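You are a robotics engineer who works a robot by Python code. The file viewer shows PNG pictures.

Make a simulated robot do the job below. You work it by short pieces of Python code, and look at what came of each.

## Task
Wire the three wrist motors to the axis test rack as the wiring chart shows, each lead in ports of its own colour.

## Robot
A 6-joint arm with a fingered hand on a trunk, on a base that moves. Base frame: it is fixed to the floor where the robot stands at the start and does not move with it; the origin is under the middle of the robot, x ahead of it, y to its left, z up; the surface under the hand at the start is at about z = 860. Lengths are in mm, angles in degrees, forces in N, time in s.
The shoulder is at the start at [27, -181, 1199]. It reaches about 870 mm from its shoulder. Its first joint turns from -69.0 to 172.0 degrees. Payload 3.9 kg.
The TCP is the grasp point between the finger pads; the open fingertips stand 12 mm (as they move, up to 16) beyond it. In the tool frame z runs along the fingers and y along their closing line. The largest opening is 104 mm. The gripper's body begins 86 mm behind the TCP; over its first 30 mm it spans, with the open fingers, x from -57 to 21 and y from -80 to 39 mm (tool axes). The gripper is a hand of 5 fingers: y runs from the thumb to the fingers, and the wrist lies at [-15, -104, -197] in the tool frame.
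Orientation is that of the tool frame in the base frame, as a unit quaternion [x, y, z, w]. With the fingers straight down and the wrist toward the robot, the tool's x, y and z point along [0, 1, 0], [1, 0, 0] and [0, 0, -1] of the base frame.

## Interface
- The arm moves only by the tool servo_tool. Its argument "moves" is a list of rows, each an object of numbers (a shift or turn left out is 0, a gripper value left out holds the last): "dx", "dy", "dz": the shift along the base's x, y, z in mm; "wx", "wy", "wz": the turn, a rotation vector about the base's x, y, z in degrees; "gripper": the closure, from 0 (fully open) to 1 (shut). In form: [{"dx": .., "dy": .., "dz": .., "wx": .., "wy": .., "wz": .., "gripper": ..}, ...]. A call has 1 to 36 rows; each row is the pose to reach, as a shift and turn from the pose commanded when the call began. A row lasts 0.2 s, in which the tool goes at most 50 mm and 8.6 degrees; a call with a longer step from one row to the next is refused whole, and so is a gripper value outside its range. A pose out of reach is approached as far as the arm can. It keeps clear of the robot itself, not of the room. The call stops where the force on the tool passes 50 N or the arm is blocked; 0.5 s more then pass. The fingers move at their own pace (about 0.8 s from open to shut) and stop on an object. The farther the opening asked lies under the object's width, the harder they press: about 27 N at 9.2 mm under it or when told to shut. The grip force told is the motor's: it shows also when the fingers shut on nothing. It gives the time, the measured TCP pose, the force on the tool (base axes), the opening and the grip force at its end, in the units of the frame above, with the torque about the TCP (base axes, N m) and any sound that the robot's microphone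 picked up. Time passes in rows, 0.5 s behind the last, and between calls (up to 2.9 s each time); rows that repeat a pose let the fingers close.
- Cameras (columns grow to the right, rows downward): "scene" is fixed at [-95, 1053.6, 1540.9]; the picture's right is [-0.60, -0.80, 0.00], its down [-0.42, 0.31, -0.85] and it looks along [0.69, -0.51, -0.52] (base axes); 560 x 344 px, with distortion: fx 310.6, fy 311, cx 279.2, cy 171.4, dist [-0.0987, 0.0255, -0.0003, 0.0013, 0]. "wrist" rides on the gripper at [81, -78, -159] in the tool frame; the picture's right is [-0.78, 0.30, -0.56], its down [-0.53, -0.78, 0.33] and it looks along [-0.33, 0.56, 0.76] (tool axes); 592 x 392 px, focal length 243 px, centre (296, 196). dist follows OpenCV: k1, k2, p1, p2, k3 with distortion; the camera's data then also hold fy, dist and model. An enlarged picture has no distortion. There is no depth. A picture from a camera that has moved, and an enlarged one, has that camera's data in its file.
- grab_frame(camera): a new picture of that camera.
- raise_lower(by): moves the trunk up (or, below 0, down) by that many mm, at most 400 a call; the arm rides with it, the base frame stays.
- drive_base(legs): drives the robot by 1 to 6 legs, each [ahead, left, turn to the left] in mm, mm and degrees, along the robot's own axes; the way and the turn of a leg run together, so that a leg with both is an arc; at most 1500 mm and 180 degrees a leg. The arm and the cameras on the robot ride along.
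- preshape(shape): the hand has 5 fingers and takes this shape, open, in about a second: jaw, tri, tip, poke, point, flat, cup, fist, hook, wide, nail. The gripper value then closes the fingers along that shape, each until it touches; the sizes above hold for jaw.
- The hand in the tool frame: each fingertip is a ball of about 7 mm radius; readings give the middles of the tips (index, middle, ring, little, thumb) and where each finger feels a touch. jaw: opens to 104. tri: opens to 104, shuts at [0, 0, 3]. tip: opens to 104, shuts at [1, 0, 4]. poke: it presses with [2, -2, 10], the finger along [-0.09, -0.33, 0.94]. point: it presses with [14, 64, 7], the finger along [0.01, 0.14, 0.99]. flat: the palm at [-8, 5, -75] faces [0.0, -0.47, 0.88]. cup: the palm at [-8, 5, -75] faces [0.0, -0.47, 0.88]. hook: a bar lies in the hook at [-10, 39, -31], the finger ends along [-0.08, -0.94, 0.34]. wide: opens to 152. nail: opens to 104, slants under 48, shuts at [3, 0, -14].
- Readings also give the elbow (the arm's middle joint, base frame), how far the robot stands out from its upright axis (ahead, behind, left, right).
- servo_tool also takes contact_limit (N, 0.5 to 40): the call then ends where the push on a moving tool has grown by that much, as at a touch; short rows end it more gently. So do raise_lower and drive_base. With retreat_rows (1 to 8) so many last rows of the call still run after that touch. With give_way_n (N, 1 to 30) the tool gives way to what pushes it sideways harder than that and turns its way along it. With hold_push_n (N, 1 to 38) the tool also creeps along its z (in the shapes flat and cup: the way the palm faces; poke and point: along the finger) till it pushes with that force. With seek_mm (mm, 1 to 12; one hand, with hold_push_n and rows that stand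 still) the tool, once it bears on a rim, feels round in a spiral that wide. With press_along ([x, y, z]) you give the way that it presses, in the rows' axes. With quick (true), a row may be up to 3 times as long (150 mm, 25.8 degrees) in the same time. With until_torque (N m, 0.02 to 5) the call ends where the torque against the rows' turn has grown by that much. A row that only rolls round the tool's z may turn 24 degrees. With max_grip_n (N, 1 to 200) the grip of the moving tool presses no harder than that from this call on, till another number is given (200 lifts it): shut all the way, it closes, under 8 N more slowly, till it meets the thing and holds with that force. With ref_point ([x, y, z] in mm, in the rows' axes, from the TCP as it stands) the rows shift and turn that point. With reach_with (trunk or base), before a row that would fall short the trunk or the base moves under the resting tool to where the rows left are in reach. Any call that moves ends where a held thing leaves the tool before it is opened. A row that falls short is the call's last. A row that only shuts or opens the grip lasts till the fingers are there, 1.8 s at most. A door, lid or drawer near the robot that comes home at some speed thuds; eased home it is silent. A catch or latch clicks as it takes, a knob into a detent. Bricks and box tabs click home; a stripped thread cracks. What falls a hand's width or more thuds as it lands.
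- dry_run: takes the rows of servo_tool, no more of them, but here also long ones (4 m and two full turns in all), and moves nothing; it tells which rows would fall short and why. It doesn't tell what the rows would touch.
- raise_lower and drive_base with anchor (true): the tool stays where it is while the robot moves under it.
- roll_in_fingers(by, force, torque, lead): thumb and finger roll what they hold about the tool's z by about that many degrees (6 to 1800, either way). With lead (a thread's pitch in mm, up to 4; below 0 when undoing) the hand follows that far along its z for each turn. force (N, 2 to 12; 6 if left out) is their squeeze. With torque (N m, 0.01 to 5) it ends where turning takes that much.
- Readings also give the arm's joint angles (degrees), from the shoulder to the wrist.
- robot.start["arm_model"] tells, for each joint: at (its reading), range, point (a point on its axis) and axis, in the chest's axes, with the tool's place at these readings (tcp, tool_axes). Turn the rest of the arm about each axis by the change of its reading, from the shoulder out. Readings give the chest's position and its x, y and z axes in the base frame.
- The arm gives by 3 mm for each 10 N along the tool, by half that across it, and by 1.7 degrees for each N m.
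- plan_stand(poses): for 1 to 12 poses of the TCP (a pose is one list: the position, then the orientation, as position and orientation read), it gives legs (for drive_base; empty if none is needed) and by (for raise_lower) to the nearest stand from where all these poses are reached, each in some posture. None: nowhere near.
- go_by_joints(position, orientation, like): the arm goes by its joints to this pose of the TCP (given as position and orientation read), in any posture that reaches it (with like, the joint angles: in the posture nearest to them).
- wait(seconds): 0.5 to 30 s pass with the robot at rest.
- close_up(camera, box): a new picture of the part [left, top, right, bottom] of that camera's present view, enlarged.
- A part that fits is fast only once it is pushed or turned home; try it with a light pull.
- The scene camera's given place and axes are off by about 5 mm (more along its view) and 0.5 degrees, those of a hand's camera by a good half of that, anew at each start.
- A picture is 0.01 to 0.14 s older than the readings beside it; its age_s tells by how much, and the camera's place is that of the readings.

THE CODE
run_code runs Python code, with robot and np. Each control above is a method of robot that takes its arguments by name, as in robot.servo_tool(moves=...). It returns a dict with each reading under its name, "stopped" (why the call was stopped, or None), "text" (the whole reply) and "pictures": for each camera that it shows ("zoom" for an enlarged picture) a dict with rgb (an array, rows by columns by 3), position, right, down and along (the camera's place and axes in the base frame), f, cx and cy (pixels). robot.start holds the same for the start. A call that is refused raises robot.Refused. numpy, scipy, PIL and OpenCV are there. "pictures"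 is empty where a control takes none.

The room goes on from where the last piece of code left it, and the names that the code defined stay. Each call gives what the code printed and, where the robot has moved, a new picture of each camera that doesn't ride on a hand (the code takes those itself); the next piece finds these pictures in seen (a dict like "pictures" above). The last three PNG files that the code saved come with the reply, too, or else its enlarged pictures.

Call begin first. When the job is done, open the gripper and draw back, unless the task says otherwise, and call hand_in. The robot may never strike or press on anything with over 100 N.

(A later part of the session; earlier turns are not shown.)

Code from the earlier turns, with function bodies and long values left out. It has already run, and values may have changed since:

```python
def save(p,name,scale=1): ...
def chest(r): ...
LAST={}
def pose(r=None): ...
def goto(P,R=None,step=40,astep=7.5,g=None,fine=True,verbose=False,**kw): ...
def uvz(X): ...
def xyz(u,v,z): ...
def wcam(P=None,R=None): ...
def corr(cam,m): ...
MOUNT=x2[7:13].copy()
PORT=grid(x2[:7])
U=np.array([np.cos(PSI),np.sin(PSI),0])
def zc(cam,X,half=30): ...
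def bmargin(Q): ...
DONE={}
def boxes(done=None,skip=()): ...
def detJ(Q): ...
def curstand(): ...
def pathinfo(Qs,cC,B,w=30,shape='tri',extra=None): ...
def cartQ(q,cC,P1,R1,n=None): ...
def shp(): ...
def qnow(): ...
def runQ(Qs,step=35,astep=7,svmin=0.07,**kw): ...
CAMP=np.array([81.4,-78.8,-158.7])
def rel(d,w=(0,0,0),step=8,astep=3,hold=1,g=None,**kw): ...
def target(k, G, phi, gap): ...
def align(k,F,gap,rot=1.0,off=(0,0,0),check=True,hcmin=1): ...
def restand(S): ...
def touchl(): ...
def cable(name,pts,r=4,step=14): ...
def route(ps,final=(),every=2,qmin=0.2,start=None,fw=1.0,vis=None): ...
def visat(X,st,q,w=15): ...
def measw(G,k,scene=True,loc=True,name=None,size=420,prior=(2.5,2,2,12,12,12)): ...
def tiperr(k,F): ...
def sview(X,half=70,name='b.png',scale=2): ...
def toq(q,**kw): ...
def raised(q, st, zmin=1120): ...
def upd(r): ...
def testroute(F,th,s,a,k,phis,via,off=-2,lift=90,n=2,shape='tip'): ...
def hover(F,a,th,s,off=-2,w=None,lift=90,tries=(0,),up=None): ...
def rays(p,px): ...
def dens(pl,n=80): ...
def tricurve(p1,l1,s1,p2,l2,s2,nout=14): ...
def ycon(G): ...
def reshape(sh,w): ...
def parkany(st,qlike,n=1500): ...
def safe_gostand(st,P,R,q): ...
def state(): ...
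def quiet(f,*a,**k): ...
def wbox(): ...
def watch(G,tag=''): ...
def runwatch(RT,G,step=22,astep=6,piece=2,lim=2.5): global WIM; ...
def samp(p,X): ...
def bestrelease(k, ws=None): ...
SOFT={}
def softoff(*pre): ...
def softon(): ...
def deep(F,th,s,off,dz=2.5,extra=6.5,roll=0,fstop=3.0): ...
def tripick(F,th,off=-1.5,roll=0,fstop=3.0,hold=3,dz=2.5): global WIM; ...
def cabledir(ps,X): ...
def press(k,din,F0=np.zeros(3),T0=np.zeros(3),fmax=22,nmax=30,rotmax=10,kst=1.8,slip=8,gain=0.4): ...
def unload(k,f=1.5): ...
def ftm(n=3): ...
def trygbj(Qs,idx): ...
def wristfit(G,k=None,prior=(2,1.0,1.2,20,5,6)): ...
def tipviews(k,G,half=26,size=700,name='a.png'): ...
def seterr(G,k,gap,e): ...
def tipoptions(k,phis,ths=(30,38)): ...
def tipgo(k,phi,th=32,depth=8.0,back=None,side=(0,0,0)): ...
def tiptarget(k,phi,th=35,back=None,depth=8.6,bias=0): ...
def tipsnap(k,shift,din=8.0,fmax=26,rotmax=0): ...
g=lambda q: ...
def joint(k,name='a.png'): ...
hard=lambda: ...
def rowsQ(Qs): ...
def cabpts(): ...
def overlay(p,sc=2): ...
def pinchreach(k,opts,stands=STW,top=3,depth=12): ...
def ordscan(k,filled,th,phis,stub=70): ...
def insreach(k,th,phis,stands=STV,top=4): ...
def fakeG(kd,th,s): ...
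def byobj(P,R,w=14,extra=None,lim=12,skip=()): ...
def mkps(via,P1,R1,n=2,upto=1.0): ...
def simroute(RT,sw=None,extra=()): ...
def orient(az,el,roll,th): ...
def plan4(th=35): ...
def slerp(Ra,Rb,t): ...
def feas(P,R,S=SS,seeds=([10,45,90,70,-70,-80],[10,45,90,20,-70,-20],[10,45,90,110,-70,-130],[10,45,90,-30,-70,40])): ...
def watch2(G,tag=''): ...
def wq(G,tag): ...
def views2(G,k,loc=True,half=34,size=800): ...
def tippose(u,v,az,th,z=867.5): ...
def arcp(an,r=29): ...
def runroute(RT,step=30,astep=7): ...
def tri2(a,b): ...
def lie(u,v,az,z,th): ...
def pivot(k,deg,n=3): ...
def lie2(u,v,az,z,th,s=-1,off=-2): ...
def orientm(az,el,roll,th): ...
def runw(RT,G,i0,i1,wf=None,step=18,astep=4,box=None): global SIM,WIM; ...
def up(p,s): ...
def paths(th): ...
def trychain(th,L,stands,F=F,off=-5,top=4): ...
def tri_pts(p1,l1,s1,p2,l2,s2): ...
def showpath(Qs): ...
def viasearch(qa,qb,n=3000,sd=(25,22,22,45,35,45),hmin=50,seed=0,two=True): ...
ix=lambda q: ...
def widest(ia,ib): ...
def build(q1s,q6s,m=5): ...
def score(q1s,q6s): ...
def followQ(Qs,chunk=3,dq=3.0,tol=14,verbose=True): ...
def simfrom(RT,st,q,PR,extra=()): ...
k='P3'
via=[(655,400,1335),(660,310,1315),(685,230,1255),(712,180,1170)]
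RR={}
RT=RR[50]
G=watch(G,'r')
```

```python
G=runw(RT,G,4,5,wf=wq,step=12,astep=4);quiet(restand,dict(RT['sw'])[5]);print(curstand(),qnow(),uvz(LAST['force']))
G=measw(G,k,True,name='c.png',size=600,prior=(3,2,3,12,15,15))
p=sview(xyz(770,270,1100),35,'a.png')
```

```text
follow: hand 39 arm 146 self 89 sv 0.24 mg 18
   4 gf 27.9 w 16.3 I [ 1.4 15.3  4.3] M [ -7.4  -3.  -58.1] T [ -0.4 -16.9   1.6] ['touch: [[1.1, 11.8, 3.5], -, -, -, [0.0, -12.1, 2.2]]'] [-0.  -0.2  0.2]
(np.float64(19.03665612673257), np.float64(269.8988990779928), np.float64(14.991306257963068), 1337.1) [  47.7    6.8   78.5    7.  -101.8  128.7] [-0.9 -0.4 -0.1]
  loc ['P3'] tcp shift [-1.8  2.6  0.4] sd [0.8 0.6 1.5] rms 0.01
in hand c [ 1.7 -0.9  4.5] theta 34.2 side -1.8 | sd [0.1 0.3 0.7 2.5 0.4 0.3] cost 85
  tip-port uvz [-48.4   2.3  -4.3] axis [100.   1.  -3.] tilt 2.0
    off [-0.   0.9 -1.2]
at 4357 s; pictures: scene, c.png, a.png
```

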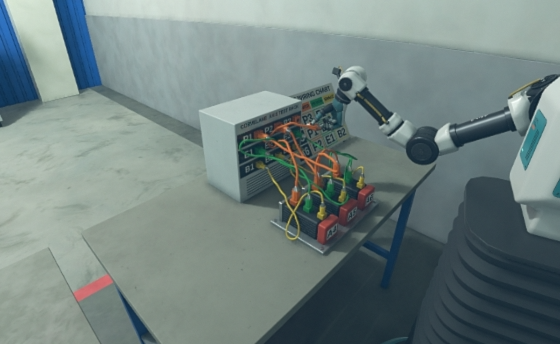

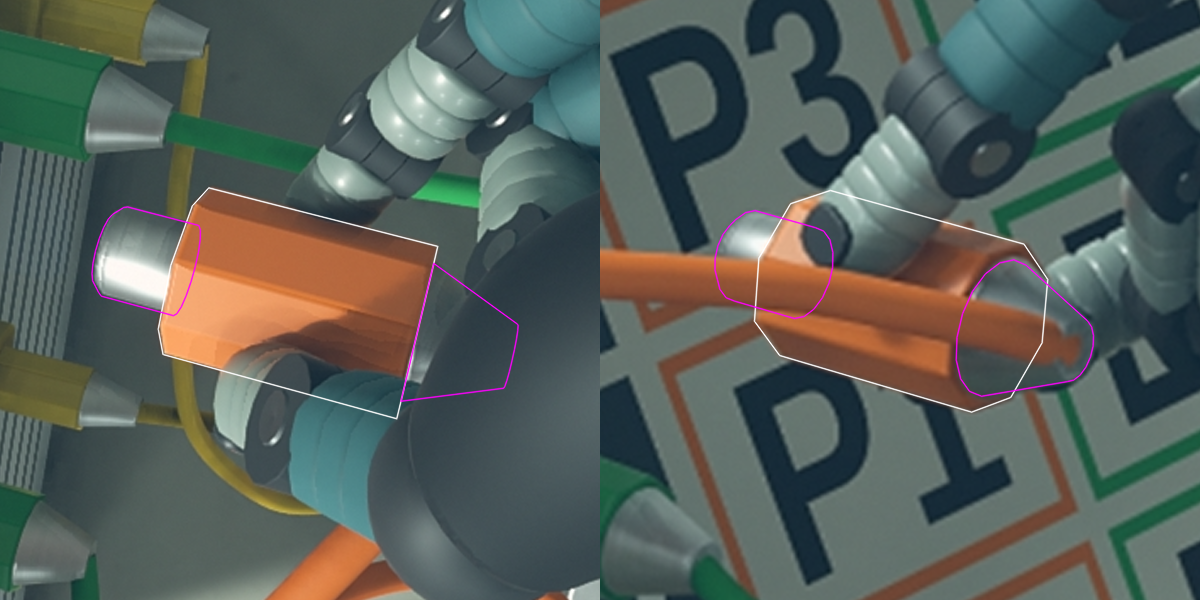

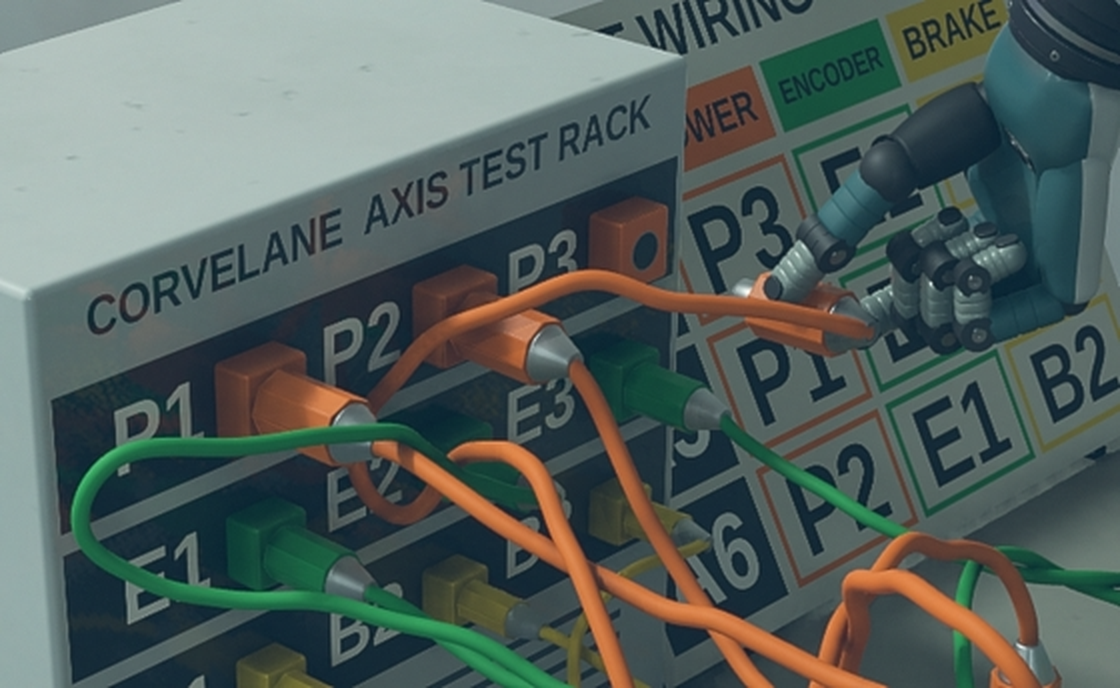

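```python
r=align(k,G,8);print(r['stopped'],uvz(r['mean force']),state(),touchl())
G=measw(G,k,True,name='c.png',size=600,prior=(3,2,3,12,15,15))
G_,CV=views2(G,k,loc=False,half=42)
```

```text
align turn 2.0 shift [40.3 -2.1  3.1] | home: hand (25.3, 'rack', 8) arm 101 mg 22 sv 0.28
None [ 0.5  0.2 -0.7] gf 26.9 w 15.9 I [ 1.4 15.3  4.3] M [ -7.4  -3.  -58.1] T [ -0.4 -16.9   1.6] ['touch: [[1.1, 11.9, 4.0], -, -, -, [-0.4, -11.4, 3.0]]']
  loc ['P3'] tcp shift [-0.8  0.2 -0.1] sd [0.6 0.6 1.5] rms 0.00
in hand c [ 1.  -0.4  5.4] theta 36.3 side -1.0 | sd [0.1 0.3 0.6 2.7 0.5 0.3] cost 93
  tip-port uvz [-8.5  0.2 -1.5] axis [100.   2.  -4.] tilt 2.4
    off [ 0.2  1.6 -1.4]
  view 0 {'top': [757.0, 494.0], 'base': [623.0, 459.0], 'face': [292.0, 372.0], 'tip': [177.0, 342.0]} port [107. 337.]
  view 1 {'top': [692.0, 479.0], 'base': [583.0, 450.0], 'face': [310.0, 376.0], 'tip': [214.0, 349.0]} port [147. 336.]
  predicted gap 7.8 err [-0.  -1.6  0.1]
at 4359 s; pictures: scene, c.png, a.png
```

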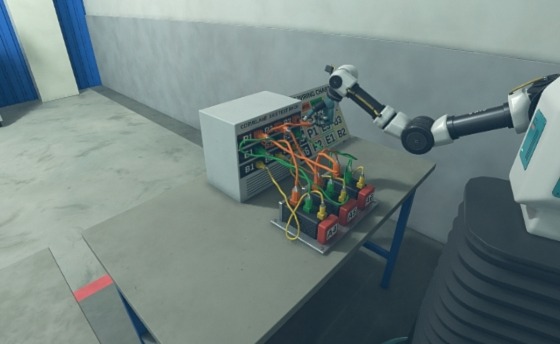

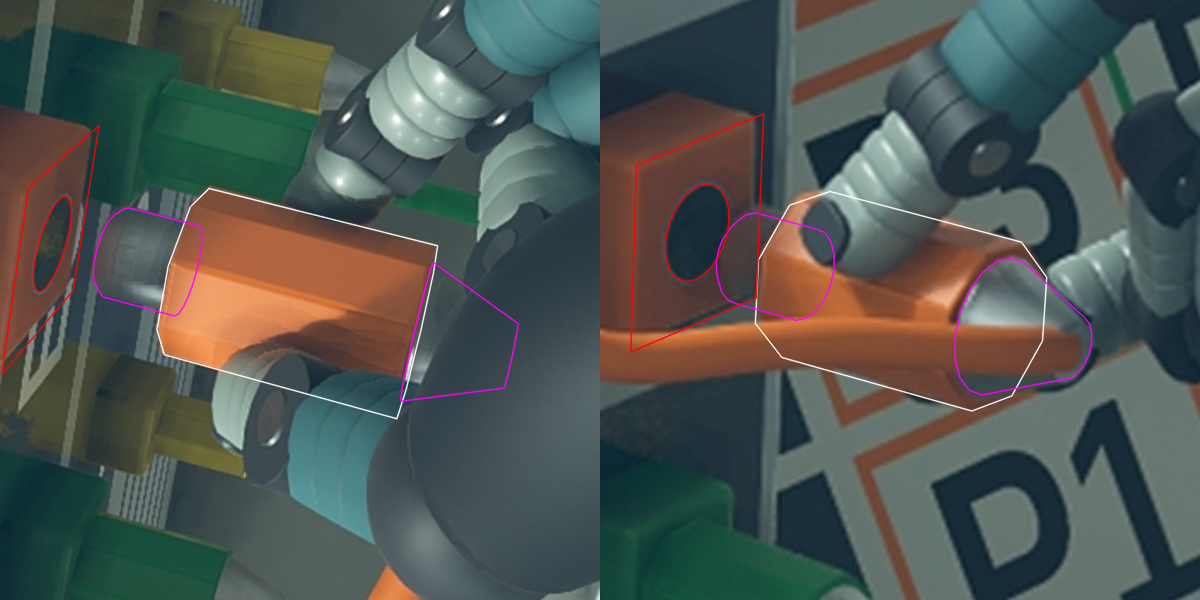

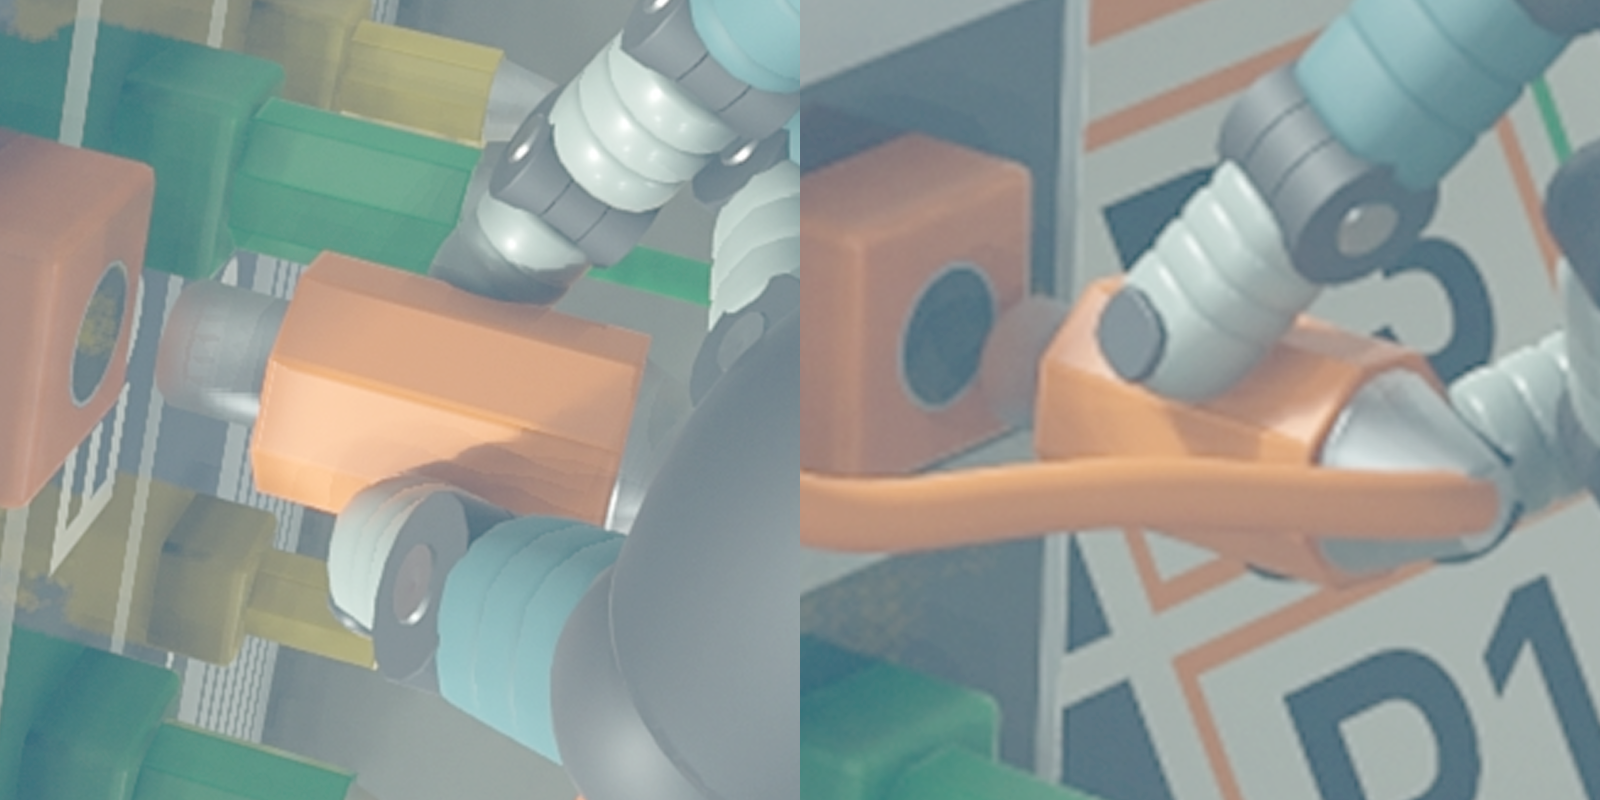

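```python
r=align(k,G,5);G=measw(G,k,True,name='c.png',size=600,prior=(3,2,3,12,15,15))
gap,e=tiperr(k,G);print(gap,uvz(e))
if np.linalg.norm(e)<2.5:
    de,F0,T0=enter(k,G,frim=4.0);print(de,touchl())
    G_,CV=views2(G,k,loc=False,half=42)
```

```text
align turn 2.4 shift [3.3 0.4 0.2] | home: hand (25.2, 'rack', 0) arm 105 mg 24 sv 0.30
  loc [] tcp shift [0. 0. 0.] sd [9. 9. 9.] rms 0.00
in hand c [ 1.1 -0.4  5.1] theta 36.1 side -1.0 | sd [0.2 0.3 0.6 2.7 0.5 0.4] cost 88
  tip-port uvz [-3.6 -1.6 -0.5] axis [100.   0.  -0.] tilt 0.1
    off [ 1.   1.6 -0.8]
3.6153117263164423 [ 0.  -1.6 -0.5]
  base [-0.  -0.5 -0.3]
  -1.0 in -1.3 Fax  0.4 Fy  0.4 Fa -0.0 gf 27 w 15.9 x [ 1.4 -7.4 -0.4] 
   0.5 in  0.7 Fax -0.3 Fy -0.2 Fa  0.1 gf 27 w 15.9 x [ 1.4 -7.4 -0.4] 
   2.0 in  1.8 Fax  0.3 Fy  0.3 Fa -0.1 gf 27 w 15.9 x [ 1.4 -7.4 -0.4] 
   3.5 in  2.7 Fax  1.2 Fy -0.2 Fa  0.5 gf 27 w 15.9 x [-0.2 -7.4 -0.4] 
   4.4 in  3.0 Fax  2.3 Fy  2.2 Fa  0.4 gf 27 w 16.3 x [-0.2 -7.4 -0.4] 
   5.3 in  3.6 Fax  2.8 Fy  2.4 Fa -0.6 gf 27 w 15.9 x [-0.2 -7.4 -0.4] 
   6.2 in  4.2 Fax  3.2 Fy  0.6 Fa  0.0 gf 27 w 15.9 x [-0.2 -7.4 -0.4] 
   7.1 in  4.8 Fax  3.7 Fy  1.2 Fa -0.2 gf 27 w 15.9 x [-0.2 -7.4 -0.4] 
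   8.0 in  5.1 Fax  4.6 Fy  1.1 Fa -0.5 gf 26 w 15.9 x [-0.2 -7.4 -0.7] 
   8.9 in  7.0 Fax  3.1 Fy  1.0 Fa -0.4 gf 27 w 15.9 x [-0.2 -7.4 -0.7] 
   9.8 in  8.1 Fax  2.8 Fy  0.2 Fa -0.4 gf 27 w 15.9 x [-0.2 -7.4 -0.7] 
  10.7 in  7.6 Fax  5.0 Fy  0.2 Fa  0.1 gf 27 w 15.9 x [-0.2 -7.4 -0.7] 
  11.6 in  8.3 Fax  5.3 Fy  0.2 Fa -0.3 gf 27 w 15.9 x [-0.2 -7.4 -0.7] 
  12.5 in  8.3 Fax  6.7 Fy -0.3 Fa -0.2 gf 27 w 15.9 x [-0.2 -7.4 -0.7] 
  13.4 in  8.7 Fax  7.5 Fy  0.3 Fa -0.2 gf 27 w 15.9 x [-0.2 -7.4 -0.7] 
8.700915464587343 ['touch: [[0.1, 11.3, 3.6], -, -, -, [-0.7, -12.2, 2.5]]']
  view 0 {'top': [757.0, 494.0], 'base': [623.0, 459.0], 'face': [292.0, 372.0], 'tip': [177.0, 342.0]} port [265. 372.]
  view 1 {'top': [685.0, 494.0], 'base': [579.0, 459.0], 'face': [312.0, 371.0], 'tip': [218.0, 340.0]} port [278. 379.]
  predicted gap -9.7 err [-0.  -1.5  1.4]
at 4373 s; pictures: scene, c.png, a.png
```

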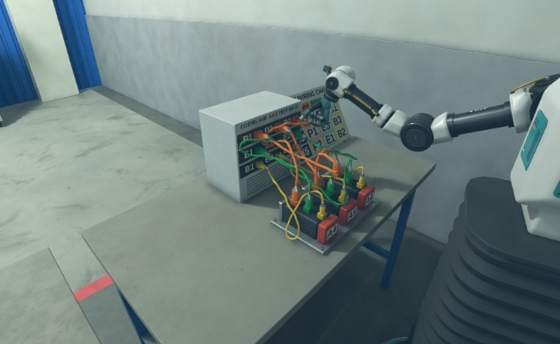

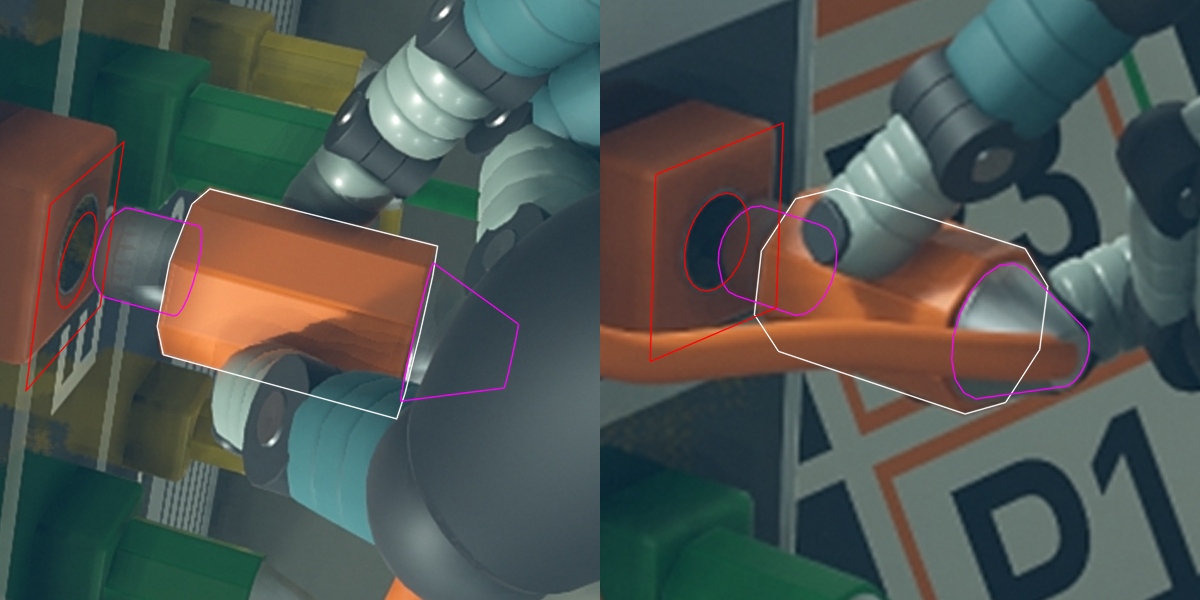

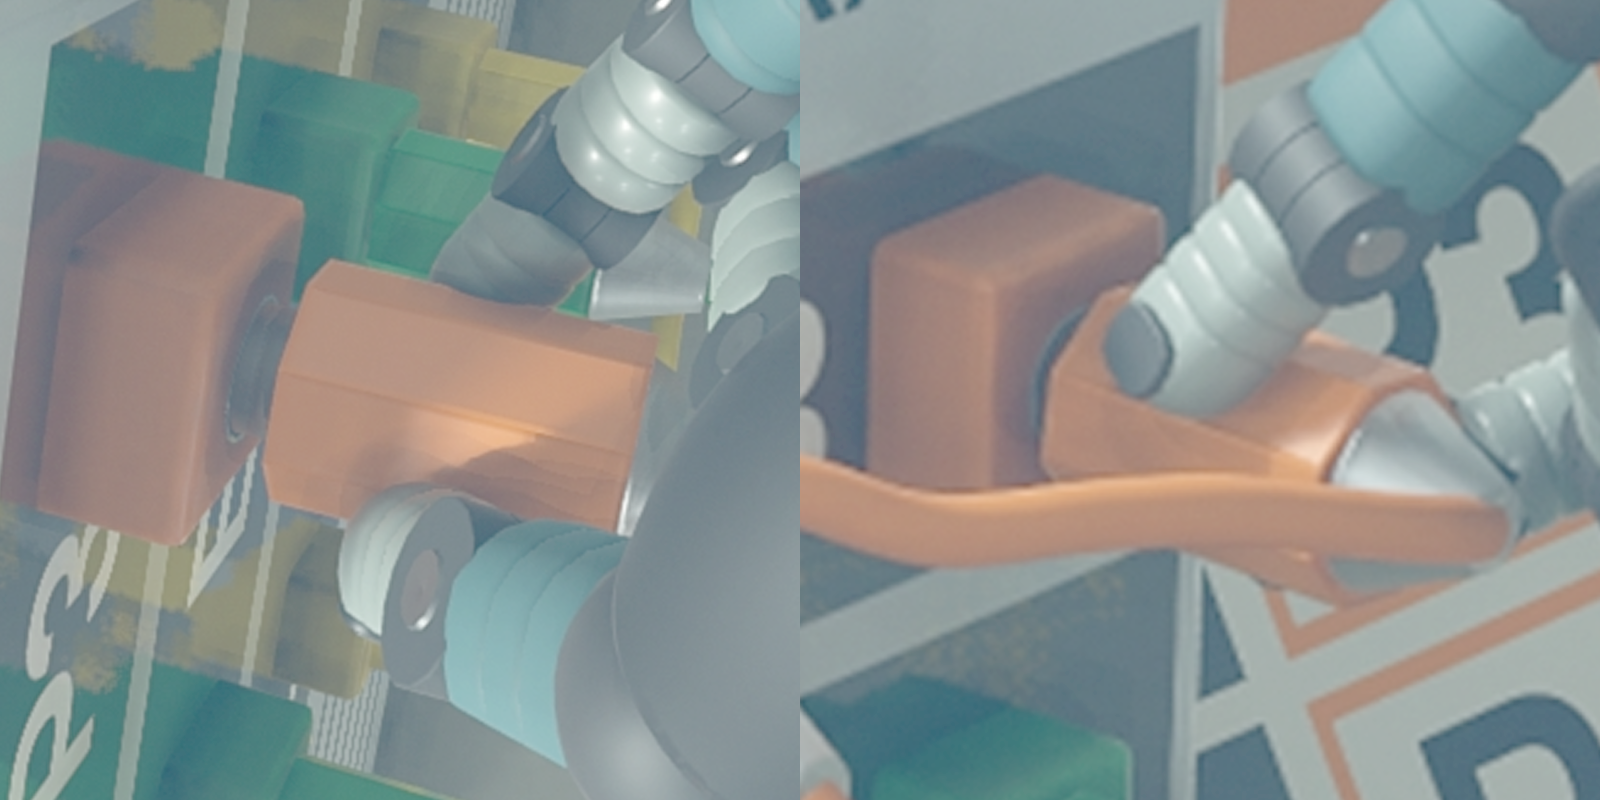

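```python
snap=press3(k,F0,T0,fmax=21,nhi=4,nmax=22,gain=0.45,ymax=8);print(snap,touchl())
G_,CV=views2(G,k,loc=False,half=42)
```

```text
1.2 (-5.6) Fax  9.5 Fy -0.1 Fa -0.5 | Fe y -0.5 a  1.2 | y  0.4 gf 27 w 15.9 x [-0.2 -1.2] 
   2.4 (-5.4) Fax 10.9 Fy -0.2 Fa -0.0 | Fe y -0.3 a  1.5 | y  0.2 gf 27 w 15.9 x [-0.2  0. ] 
   3.6 (-5.6) Fax 12.9 Fy  0.0 Fa -0.3 | Fe y  0.6 a  2.3 | y  0.2 gf 27 w 15.9 x [-0.2  0. ] 
   4.8 (-3.3) Fax 11.3 Fy -0.6 Fa -0.3 | Fe y  0.6 a  2.4 | y  0.4 gf 27 w 15.9 x [-0.2  0. ] ['heard: snap']
   6.0 (-1.7) Fax 10.7 Fy -2.2 Fa -0.8 | Fe y -0.6 a  1.6 | y  0.6 gf 27 w 15.9 x [-0.2  0. ] 
   7.2 (-1.3) Fax 11.9 Fy -2.1 Fa -0.3 | Fe y -0.5 a  2.7 | y  0.3 gf 26 w 15.9 x [-0.2  0. ] 
   7.6 (-2.2) Fax 13.7 Fy -1.5 Fa -0.1 | Fe y -0.1 a  2.7 | y -0.0 gf 27 w 15.9 x [-0.2  0. ] 
   8.0 (-1.7) Fax 13.6 Fy -1.3 Fa -0.2 | Fe y  0.4 a  2.7 | y -0.0 gf 27 w 15.9 x [-0.2  0. ] 
   8.4 (-2.5) Fax 15.3 Fy -2.3 Fa -0.3 | Fe y -0.9 a  2.3 | y -0.0 gf 27 w 15.9 x [-0.2  0. ] 
True ['touch: [[-0.2, 9.8, 4.3], -, -, -, [0.4, -13.1, 2.8]]']
  view 0 {'top': [757.0, 494.0], 'base': [623.0, 458.0], 'face': [292.0, 372.0], 'tip': [177.0, 342.0]} port [310. 376.]
  view 1 {'top': [685.0, 494.0], 'base': [579.0, 459.0], 'face': [312.0, 371.0], 'tip': [218.0, 340.0]} port [316. 399.]
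  predicted gap -14.5 err [-0.  -1.1  2.4]
at 4390 s; pictures: scene, a.png
```

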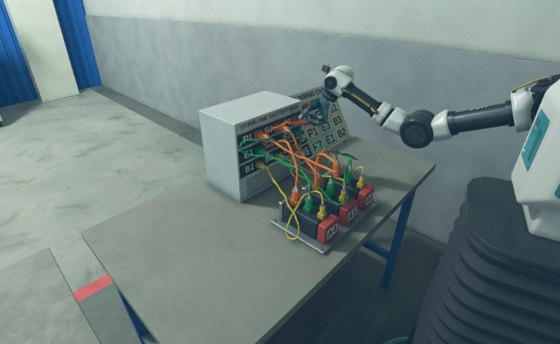

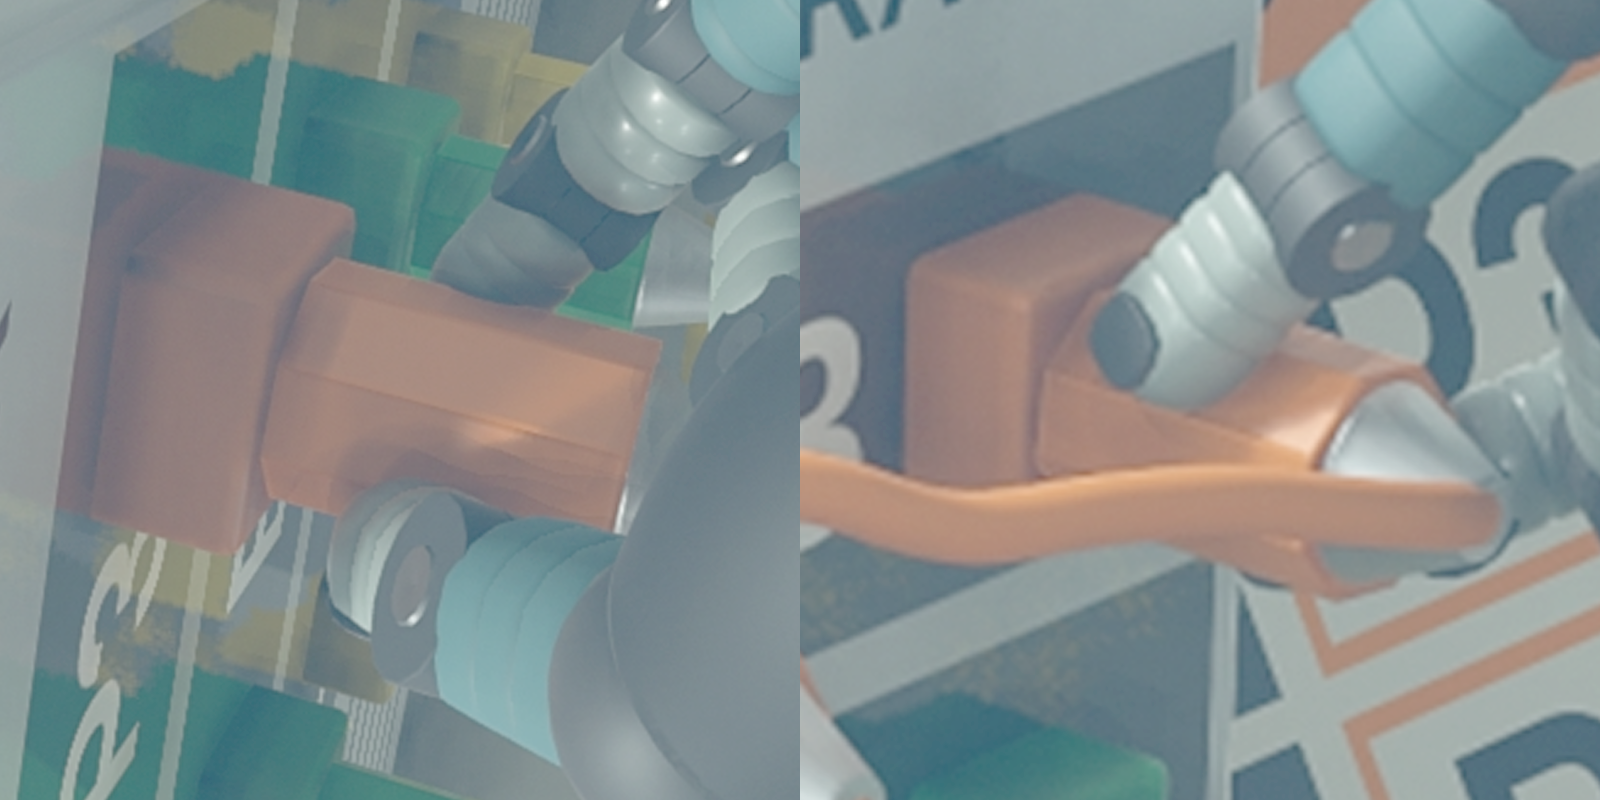

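```python
ok=letgo(k,F0,T0);print(ok)
if ok:
    P,R=pose()
    r=rel(-R[:,2]*20,step=5,hold=2,contact_limit=3);print(r['stopped'],uvz(r['mean force']),touchl())
    r=rel(-R[:,2]*25,step=5,hold=2,contact_limit=3);print(r['stopped'],uvz(r['mean force']),touchl(),qnow(),uvz(pose()[0]))
    pS=zc('scene',xyz(680,300,1010),55);save(pS,'a.png',3);pW=robot.grab_frame(camera='wrist')['pictures']['wrist'];save(pW,'b.png',2.5);print(uvz(pW['position']),len(DONE))
```

```text
unloaded [-0.4 -0.4  0.2] gf 27.1 w 16.1 I [ 0.4 14.8  4.9] M [ -7.4  -3.  -58.1] T [  2.2 -17.1   2.9]
  pull: cmd 2.0 moved [-0.1 -0.9 -1.4] F [ 5.3 -0.3  0.7]
  pull held True
  re-pressed [-9.8 -2.2  0.7]
  unloaded [ 0.7 -0.7  0.8] gf 26.9 w 16.4 I [ 1.5 14.8  3.7] M [ -7.4  -3.  -58.1] T [  1.  -16.8   3.4]
  open [-0.   0.2 -0.5] []
True
None [-0.3 -0.  -0.1] []
None [-0.   0.   0.3] [] [ 52.   10.3  72.7   8.5 -96.4 127.7] [ 761.3  145.1 1127.8]
[ 732.    59.4 1299.8] 18
at 4413 s; pictures: scene, a.png, b.png
```

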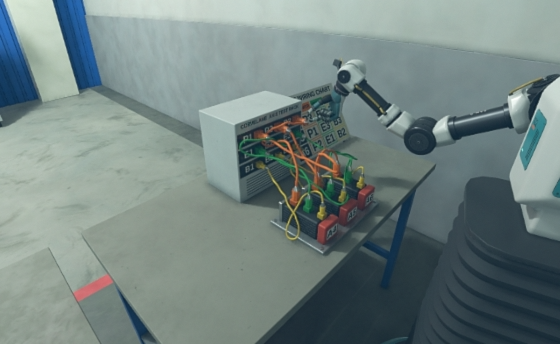

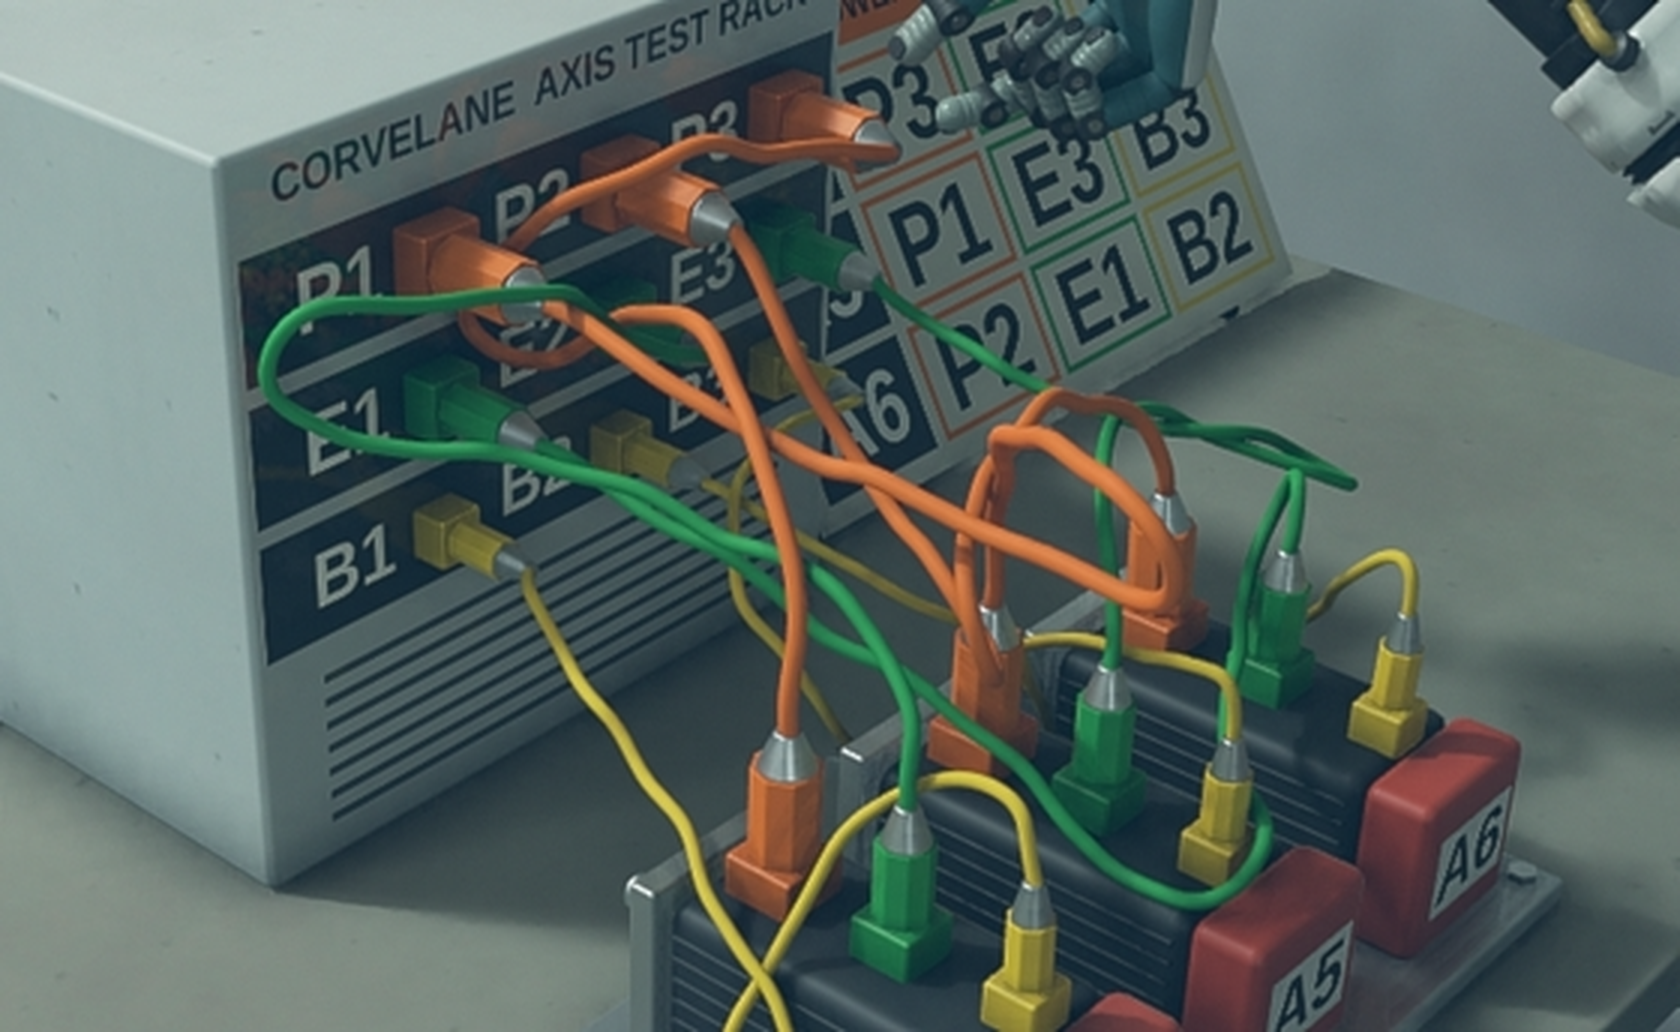

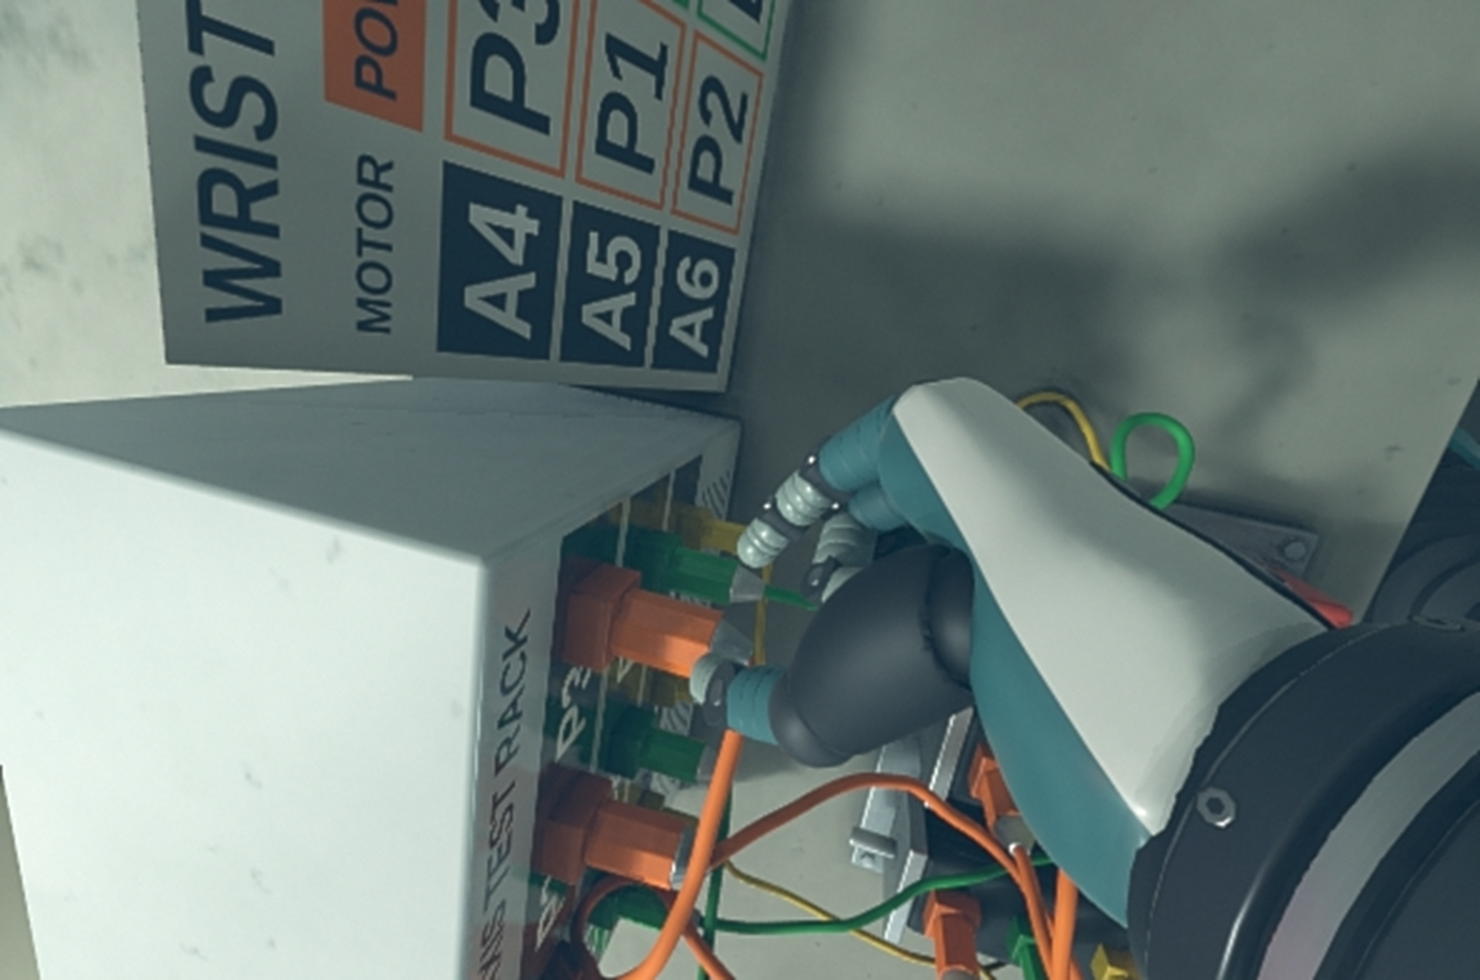

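```python
SOFT.clear()
cable('A4P',[(608,417,1005),(615,412,1060),(660,392,1105),(730,355,1105),(790,340,1060),(810,335,1080),(800,290,1122),(780,230,1115),(758,177,1102)],r=10)
r=rel(xyz(-25,-15,70),step=15,hold=2,contact_limit=3);print(r['stopped'],qnow())
def camsafe(Cs,Xs,svmin=0.1,**kw):
    o=camplan(Cs,Xs,**kw);cC=chest(LAST);B=boxes();q0=qnow()
    for sc,P,R,q,h in o:
        for Q in (cartQ(q0,cC,P,R),np.array([q0+(q-q0)*t for t in np.linspace(0,1,25)])):
            if Q is None: continue
            d,sv=detJ(Q);I=pathinfo(Q,cC,B,LAST['grip_width'],shp(),None)
            if (d<0).all() and sv.min()>svmin and I['mg'].min()>5 and I['hand'].min()>min(40,I['hand'][0]-3,h-3) and I['arm'].min()>45 and I['self'].min()>25:
                print('go',uvz(P+R@CAMP).round(),Q[-1].round(),'hand %.0f arm %.0f sv %.2f'%(I['hand'].min(),I['arm'].min(),sv.min()));runQ(Q);goto(P,R);upd(robot.wait(seconds=0.5));return True
    print('no safe direct path');return False
RK=[c+str(i) for c in 'PEB' for i in (1,2,3)]
ok=camsafe([xyz(806,v,z) for v in (40,80,120) for z in (1240,1280,1320)],[PORT[x] for x in ('P1','P3','B1','B3')],n=2500,top=60,hmin=45)
if ok: print(uvz(corr(wcam(),MOUNT)['position']));gaps(RK,size=420)
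```

```text
None [  55.5   12.7   81.2   10.9 -108.4  128.5]
cam cands 208 4 [(23, [806.0, 80.0, 1320.0], 52), (24, [806.0, 40.0, 1320.0], 54), (27, [806.0, 120.0, 1320.0], 45)]
go [ 806.   80. 1320.] [  76.   14.   41.   44. -104.  124.] hand 52 arm 147 sv 0.13
[ 812.6   80.1 1321.1]
at 4421 s; pictures: scene, a.png
```

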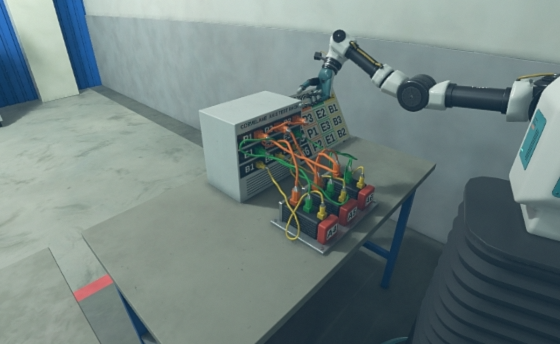

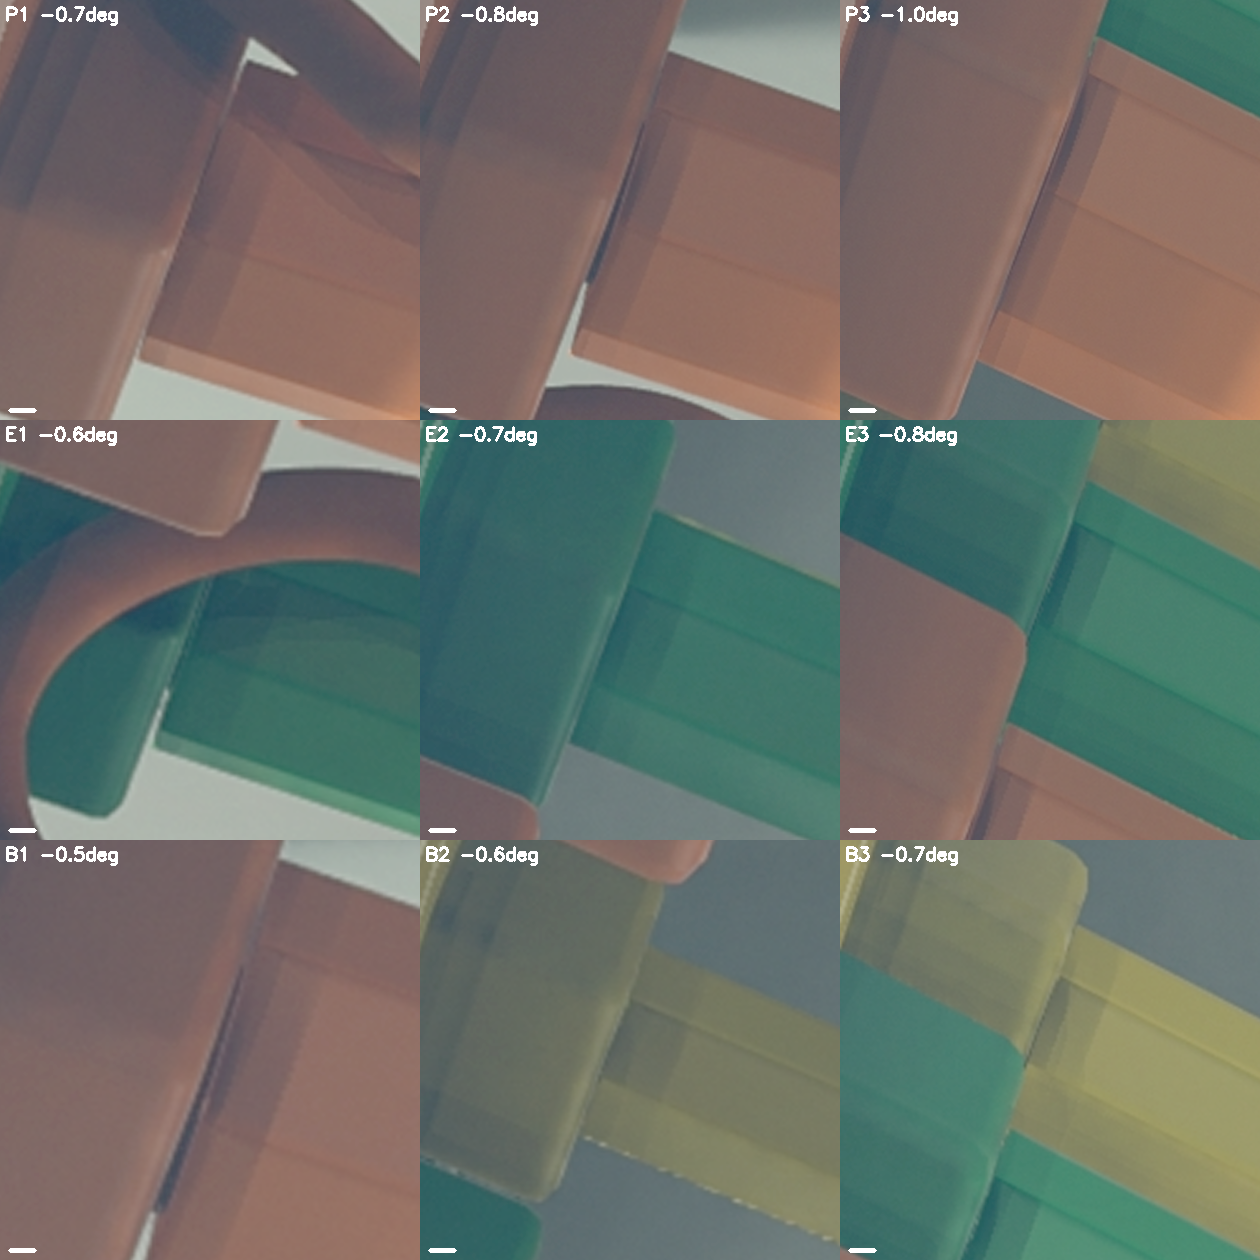

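```python
r=rel(xyz(-6,110,12),step=20,hold=2,contact_limit=3) if (lambda Q:Q is not None and bmargin(Q).min()>3 and detJ(Q)[1].min()>0.08)(cartQ(qnow(),chest(LAST),pose()[0]+xyz(-6,110,12),pose()[1])) else None
print(r and r['stopped'],qnow(),uvz(corr(wcam(),MOUNT)['position']))
if r is None:
    RT=route([(pose()[0]+xyz(-6,110,12),pose()[1])],every=1,qmin=0.25);simroute(RT)
else: gaps(RK,size=420)
```

```text
None [  76.9    3.    42.    38.7 -100.3  131.3] [ 806.7  190.4 1332. ]
P3 not seen
E3 not seen
B3 not seen
at 4426 s; pictures: scene, a.png
```

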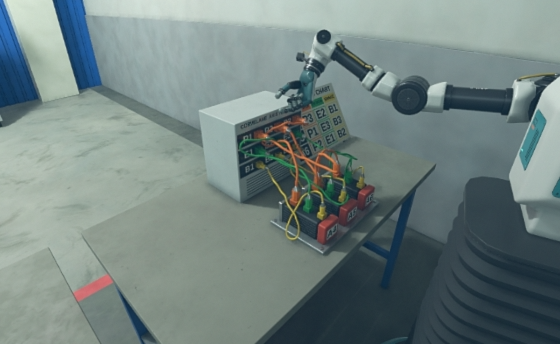

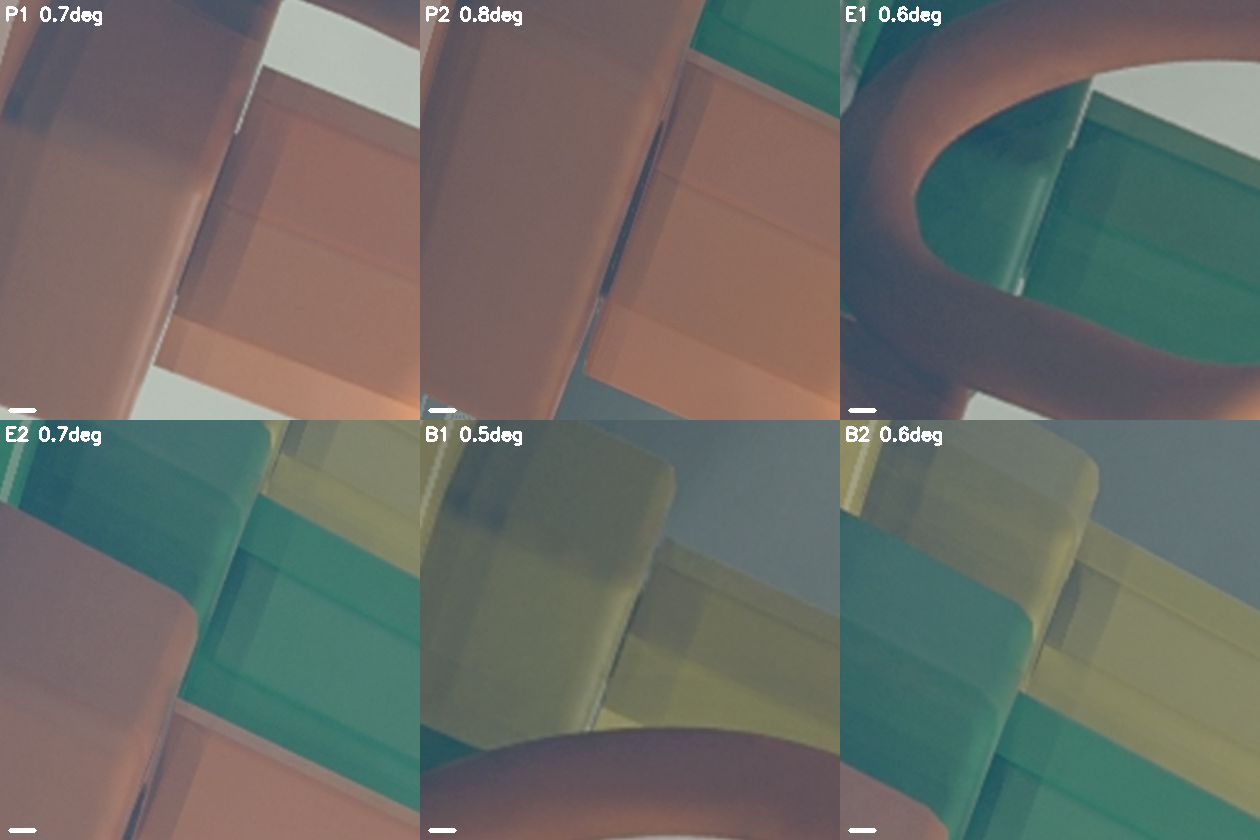

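```python
pW=zc('wrist',PORT['P2']-U*25,90);save(pW,'a.png',2);pS=zc('scene',PORT['P2']-U*25,18);save(pS,'b.png',2)
```

```text
at 4426 s; pictures: a.png, b.png
```

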